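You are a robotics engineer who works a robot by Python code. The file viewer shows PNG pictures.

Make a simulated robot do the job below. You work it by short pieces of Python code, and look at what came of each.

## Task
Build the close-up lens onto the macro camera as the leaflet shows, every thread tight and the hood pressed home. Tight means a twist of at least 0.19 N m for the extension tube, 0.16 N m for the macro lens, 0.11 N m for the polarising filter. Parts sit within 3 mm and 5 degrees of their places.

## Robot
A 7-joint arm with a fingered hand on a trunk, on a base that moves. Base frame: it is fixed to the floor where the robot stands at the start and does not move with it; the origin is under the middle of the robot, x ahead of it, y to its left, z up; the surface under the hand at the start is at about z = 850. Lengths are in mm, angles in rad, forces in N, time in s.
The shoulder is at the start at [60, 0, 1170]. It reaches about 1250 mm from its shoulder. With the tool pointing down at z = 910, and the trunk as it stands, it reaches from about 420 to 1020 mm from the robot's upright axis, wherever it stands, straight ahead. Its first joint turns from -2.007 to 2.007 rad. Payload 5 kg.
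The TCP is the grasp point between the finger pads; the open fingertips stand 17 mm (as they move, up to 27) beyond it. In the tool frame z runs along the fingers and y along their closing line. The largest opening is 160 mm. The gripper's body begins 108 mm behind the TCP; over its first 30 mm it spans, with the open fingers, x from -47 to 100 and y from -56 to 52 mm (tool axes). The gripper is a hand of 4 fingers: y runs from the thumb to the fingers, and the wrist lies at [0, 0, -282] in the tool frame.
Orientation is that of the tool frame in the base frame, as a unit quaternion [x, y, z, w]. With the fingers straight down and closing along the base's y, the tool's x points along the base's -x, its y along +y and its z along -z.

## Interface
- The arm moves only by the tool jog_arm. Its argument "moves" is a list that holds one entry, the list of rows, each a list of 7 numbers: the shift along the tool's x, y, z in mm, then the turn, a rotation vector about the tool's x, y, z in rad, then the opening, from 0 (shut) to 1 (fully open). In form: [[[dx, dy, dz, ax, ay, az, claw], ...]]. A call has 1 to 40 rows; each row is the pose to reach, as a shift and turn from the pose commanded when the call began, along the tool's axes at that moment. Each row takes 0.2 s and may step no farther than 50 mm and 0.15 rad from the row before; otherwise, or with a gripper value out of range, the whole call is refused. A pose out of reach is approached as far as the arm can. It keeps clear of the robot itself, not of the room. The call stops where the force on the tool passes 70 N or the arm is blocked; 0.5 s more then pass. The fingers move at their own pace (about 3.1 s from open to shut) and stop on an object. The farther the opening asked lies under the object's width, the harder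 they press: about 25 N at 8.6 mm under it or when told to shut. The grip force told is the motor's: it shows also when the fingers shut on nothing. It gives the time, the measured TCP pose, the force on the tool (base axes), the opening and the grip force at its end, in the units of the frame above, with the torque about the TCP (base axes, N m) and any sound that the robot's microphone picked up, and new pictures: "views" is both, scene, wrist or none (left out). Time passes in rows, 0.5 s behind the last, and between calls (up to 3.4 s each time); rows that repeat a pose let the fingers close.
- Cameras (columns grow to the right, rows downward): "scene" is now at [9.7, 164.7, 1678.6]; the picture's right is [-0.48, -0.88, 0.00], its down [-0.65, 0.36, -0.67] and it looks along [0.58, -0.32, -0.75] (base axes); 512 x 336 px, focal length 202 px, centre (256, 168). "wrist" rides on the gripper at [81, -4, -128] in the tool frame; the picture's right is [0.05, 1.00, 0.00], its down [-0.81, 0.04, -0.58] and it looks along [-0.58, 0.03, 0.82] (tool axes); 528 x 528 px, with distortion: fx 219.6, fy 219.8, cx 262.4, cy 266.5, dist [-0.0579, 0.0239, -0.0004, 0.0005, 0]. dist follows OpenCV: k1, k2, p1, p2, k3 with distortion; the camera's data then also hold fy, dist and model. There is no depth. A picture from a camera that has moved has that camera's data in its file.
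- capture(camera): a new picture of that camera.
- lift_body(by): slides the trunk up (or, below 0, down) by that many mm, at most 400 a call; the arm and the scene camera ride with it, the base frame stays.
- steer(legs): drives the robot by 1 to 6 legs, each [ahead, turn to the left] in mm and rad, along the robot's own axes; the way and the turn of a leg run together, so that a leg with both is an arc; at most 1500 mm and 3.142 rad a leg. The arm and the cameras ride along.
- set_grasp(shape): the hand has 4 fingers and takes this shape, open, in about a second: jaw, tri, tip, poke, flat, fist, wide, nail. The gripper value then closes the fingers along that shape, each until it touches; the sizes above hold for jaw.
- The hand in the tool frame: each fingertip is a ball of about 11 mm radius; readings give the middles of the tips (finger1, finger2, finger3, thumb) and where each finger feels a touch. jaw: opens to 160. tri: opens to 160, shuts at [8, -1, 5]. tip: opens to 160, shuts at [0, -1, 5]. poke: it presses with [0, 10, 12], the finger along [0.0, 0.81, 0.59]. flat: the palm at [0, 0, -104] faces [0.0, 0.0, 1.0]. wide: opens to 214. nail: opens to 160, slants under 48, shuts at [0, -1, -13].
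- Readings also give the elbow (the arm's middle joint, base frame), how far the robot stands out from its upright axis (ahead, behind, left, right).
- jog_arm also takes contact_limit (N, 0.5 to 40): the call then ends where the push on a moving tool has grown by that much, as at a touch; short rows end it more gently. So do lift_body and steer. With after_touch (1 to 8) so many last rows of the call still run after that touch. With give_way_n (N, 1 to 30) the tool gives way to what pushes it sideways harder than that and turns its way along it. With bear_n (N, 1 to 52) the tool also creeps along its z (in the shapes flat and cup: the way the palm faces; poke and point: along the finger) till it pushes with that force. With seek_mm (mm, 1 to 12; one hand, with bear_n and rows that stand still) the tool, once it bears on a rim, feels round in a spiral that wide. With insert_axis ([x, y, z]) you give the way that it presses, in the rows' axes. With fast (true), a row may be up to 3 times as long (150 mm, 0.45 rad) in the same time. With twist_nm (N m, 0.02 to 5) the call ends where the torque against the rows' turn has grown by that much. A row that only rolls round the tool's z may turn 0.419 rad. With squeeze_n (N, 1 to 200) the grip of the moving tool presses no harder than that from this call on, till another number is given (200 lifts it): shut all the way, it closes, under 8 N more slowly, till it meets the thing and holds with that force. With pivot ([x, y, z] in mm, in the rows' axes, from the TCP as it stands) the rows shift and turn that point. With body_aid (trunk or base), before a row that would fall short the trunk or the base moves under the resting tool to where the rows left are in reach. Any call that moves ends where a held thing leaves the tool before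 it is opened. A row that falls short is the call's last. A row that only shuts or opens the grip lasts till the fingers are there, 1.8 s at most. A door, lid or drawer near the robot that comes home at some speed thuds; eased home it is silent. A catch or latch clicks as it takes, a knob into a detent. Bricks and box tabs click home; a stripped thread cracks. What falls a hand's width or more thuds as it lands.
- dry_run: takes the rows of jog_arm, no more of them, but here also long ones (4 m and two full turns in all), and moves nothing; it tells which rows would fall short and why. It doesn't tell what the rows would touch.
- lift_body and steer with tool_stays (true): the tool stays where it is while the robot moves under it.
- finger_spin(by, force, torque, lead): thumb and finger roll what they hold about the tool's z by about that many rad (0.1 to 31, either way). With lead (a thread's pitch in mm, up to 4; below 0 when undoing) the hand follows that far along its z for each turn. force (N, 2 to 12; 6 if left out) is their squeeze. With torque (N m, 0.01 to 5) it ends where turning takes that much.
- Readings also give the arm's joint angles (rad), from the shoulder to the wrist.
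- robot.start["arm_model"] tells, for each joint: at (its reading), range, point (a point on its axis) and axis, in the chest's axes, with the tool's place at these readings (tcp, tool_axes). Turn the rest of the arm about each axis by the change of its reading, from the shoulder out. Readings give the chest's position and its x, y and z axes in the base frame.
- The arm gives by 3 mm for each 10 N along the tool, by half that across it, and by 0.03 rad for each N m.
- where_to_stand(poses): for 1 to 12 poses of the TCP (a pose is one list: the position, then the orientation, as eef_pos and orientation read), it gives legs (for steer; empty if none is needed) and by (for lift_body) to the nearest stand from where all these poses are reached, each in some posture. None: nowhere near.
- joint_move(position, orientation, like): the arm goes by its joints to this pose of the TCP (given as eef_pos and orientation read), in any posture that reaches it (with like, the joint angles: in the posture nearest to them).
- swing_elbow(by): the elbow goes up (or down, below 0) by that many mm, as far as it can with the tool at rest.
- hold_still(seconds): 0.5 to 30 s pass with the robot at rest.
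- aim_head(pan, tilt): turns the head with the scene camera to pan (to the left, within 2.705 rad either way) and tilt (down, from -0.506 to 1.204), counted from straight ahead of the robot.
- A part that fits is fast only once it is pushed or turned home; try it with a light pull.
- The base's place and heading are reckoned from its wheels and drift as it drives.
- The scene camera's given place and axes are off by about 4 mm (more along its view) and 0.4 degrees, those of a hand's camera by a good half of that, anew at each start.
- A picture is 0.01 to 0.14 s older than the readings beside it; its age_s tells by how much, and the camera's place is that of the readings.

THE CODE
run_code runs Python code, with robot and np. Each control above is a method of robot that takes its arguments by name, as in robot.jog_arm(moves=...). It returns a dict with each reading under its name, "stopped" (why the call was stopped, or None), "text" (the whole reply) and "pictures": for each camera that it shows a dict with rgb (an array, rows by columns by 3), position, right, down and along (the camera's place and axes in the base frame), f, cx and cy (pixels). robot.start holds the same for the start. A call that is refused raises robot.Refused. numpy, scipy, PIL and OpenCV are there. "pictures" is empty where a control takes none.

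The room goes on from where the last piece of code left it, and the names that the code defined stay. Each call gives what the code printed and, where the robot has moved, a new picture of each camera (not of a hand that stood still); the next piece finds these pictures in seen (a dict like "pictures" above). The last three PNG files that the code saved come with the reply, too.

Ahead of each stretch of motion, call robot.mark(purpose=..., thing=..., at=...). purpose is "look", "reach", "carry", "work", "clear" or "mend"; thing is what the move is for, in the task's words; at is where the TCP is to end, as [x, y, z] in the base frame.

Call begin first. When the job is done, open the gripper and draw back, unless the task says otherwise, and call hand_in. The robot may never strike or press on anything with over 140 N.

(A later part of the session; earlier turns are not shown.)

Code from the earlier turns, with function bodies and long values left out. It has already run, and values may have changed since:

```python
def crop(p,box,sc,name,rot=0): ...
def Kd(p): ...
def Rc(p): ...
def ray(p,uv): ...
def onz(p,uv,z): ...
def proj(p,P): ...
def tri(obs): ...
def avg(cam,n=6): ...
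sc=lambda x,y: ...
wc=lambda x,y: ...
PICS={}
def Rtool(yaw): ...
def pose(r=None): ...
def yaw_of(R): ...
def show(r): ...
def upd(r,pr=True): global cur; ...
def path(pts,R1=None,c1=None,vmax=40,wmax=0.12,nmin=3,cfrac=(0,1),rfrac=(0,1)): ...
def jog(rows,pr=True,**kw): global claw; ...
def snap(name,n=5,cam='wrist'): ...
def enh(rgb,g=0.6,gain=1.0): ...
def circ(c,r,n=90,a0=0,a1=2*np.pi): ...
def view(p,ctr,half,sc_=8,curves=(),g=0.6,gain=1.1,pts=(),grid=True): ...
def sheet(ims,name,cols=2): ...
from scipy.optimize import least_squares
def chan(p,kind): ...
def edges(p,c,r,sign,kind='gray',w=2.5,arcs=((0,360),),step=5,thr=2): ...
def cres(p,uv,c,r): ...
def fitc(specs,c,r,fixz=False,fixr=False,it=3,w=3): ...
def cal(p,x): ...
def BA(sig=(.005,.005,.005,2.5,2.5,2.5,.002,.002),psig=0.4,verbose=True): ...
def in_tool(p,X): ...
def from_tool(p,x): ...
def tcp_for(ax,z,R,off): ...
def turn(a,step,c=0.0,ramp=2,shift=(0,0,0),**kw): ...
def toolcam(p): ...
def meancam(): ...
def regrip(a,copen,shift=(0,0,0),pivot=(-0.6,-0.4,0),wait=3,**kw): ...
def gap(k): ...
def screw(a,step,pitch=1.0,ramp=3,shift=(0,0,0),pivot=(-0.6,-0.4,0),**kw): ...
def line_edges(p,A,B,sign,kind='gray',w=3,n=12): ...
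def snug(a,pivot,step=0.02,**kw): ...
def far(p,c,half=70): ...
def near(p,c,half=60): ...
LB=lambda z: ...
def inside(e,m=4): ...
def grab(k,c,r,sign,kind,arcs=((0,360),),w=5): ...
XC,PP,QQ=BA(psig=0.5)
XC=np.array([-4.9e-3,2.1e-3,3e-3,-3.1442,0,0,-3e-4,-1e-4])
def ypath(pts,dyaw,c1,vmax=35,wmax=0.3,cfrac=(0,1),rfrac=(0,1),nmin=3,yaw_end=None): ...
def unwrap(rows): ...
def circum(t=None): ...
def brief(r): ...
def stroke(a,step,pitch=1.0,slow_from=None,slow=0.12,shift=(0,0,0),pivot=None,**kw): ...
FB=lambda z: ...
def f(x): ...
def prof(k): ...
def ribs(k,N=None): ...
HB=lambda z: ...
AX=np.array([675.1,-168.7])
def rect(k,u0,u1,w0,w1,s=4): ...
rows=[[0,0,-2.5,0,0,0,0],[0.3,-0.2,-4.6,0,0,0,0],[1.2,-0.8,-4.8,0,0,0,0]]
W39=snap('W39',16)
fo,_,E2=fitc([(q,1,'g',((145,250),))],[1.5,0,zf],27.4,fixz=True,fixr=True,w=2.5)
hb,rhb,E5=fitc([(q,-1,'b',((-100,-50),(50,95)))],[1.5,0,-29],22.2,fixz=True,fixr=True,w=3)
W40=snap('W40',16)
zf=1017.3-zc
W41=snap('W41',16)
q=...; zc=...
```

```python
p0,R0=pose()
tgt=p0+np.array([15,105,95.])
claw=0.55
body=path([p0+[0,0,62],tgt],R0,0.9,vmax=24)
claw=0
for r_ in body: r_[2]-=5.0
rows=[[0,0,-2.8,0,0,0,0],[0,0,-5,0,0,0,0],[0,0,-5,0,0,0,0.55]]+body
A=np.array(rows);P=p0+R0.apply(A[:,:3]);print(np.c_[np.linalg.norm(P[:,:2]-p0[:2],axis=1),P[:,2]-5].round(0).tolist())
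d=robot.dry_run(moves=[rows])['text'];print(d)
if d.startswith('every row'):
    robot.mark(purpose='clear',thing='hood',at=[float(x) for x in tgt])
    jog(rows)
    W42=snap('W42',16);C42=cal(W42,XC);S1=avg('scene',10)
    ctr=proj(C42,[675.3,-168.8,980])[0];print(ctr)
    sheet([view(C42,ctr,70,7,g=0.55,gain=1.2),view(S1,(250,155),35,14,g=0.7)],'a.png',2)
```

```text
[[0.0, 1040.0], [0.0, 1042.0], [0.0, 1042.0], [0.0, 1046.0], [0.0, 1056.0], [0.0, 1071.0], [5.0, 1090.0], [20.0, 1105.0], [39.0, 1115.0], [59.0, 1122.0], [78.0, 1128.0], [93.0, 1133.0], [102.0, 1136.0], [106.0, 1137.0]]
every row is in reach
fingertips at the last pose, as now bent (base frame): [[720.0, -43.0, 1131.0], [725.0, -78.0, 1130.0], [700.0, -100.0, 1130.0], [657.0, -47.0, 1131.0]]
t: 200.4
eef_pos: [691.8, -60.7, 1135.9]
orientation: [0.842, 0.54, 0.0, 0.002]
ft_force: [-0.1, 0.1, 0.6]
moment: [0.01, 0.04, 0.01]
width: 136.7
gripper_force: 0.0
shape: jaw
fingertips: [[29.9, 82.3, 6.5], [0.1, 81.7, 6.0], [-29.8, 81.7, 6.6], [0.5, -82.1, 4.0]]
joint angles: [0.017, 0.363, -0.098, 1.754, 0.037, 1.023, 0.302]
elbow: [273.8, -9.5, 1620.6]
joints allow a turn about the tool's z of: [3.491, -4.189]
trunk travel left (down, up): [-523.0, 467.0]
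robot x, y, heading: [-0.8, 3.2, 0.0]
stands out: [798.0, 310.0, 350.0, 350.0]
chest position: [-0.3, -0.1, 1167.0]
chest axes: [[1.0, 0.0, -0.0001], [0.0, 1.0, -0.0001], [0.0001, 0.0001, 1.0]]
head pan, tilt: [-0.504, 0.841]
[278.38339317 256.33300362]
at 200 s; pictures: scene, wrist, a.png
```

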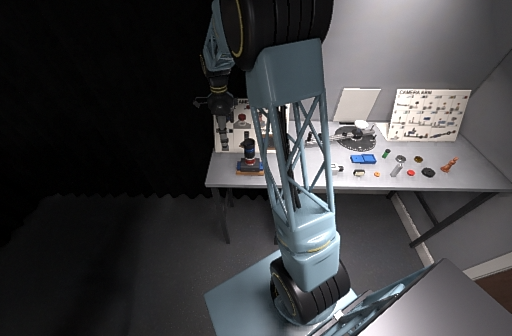

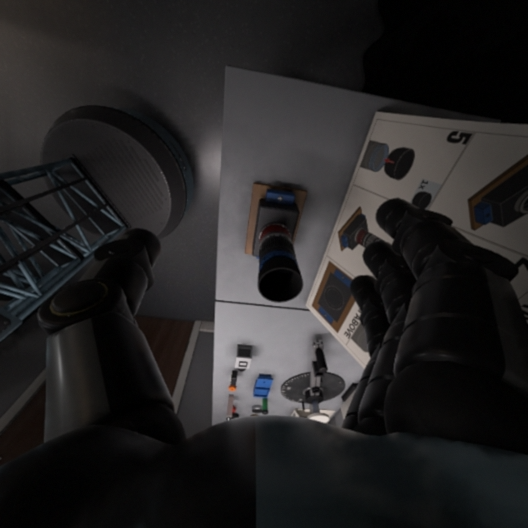

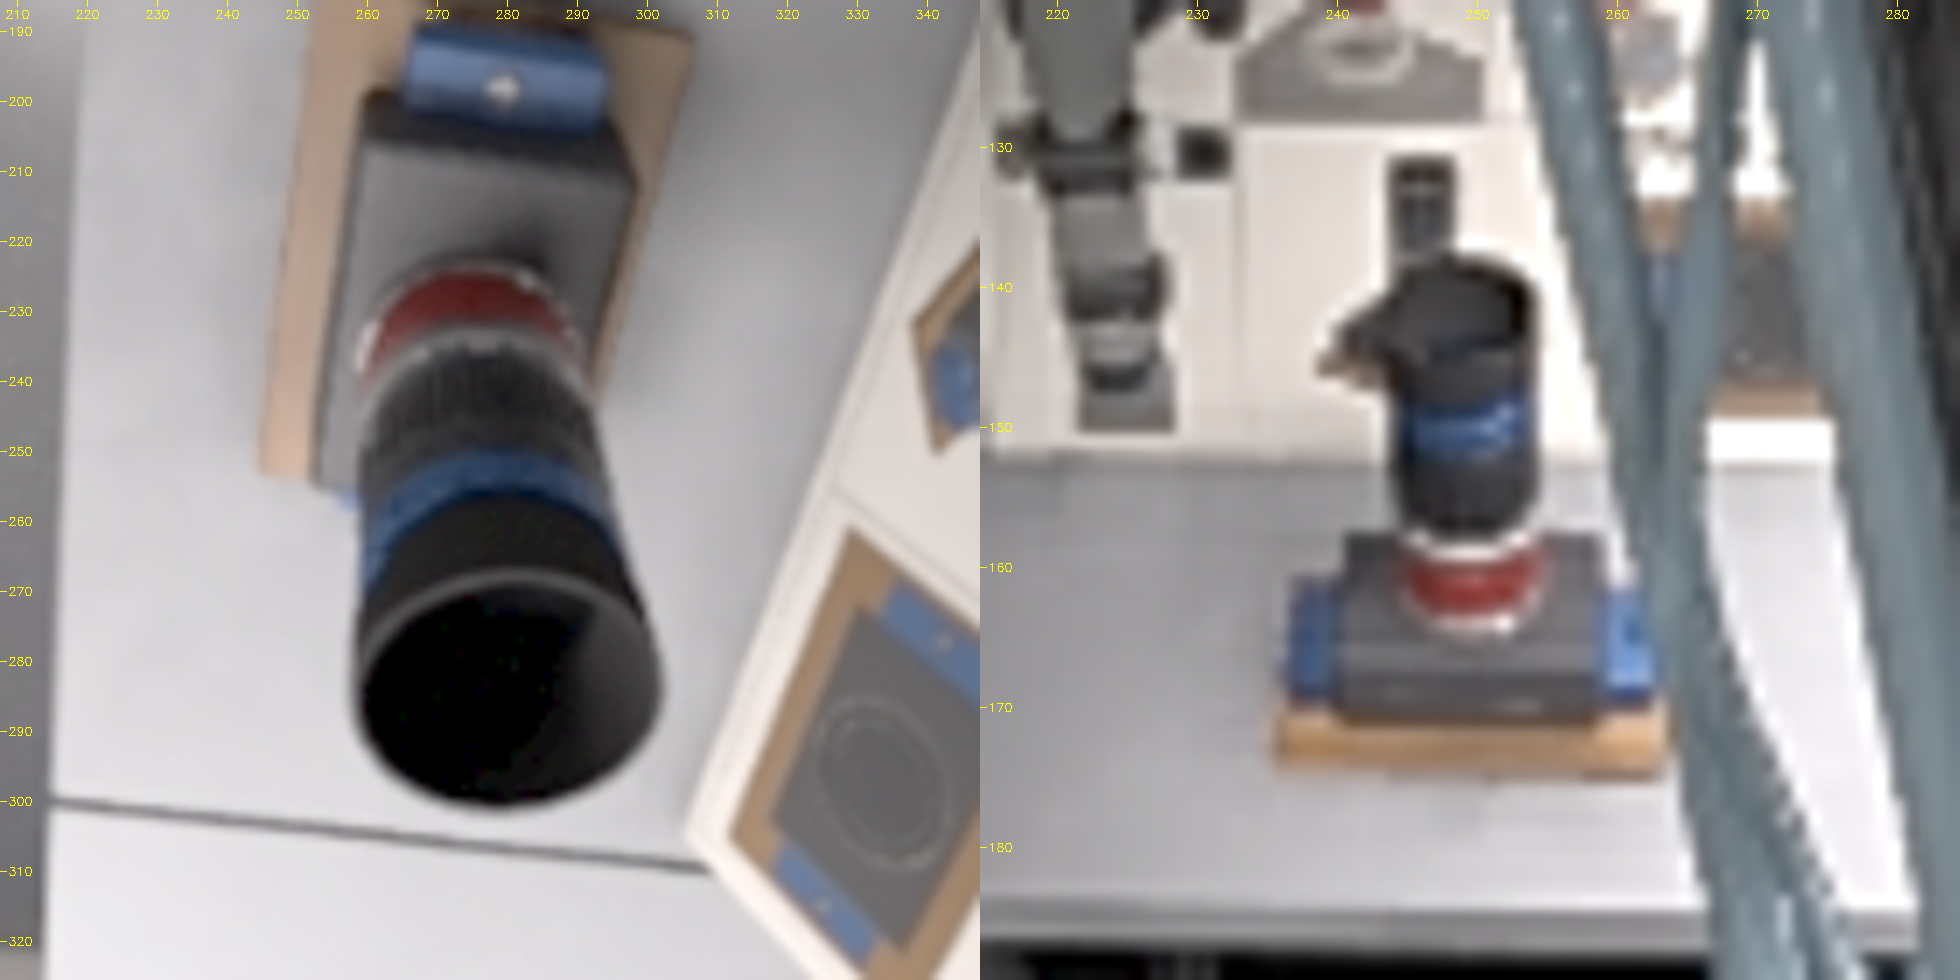

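```python
p=C42
tb,_,_=fitc([(p,-1,'red',near(p,AX,55))],[675.3,-168.8,917.6],26.78,fixz=True,fixr=True,w=3)
def zfit(z,r,sign,kind,arcs,w=2.5):
    e=edges(p,np.r_[tb[:2],z],r,sign,kind,w=w,arcs=arcs,thr=1)
    o=least_squares(lambda x:cres(p,e,np.r_[tb[:2],x[0]],r),[z],loss='soft_l1',f_scale=.3);return round(o.x[0],1),len(e),round(np.std(o.fun),2)
print('filter foot',zfit(1005.5,27.5,-1,'blue',near(p,AX,45)))
print('hood top far',zfit(1047,28.63,1,'gray',far(p,AX,60)))
print('hood top near',zfit(1047,28.63,-1,'gray',near(p,AX,45)))
ht,_,_=fitc([(p,1,'gray',far(p,AX,95)),(p,-1,'gray',near(p,AX,45))],[*tb[:2],1047],28.63,fixr=True)
print('board screw',onz(p,(279.3,198.3),886),'was',PP['scrL'])
```

```text
c [ 671.5  -170.06  917.6 ] r 26.78 rms 0.26 [22]
filter foot (np.float64(1002.3), 18, np.float64(0.3))
hood top far (np.float64(1046.2), 25, np.float64(0.3))
hood top near (np.float64(1043.6), 18, np.float64(0.33))
c [ 673.86 -165.08 1051.33] r 28.63 rms 0.14 [38, 18]
board screw [[ 702.03220786 -115.96343118  886.        ]] was [ 705.92310292 -116.10175874  888.10621236]
at 200 s; pictures: none, as the robot has not moved
```

Request:
hand_in()

```text
Handed in.
```

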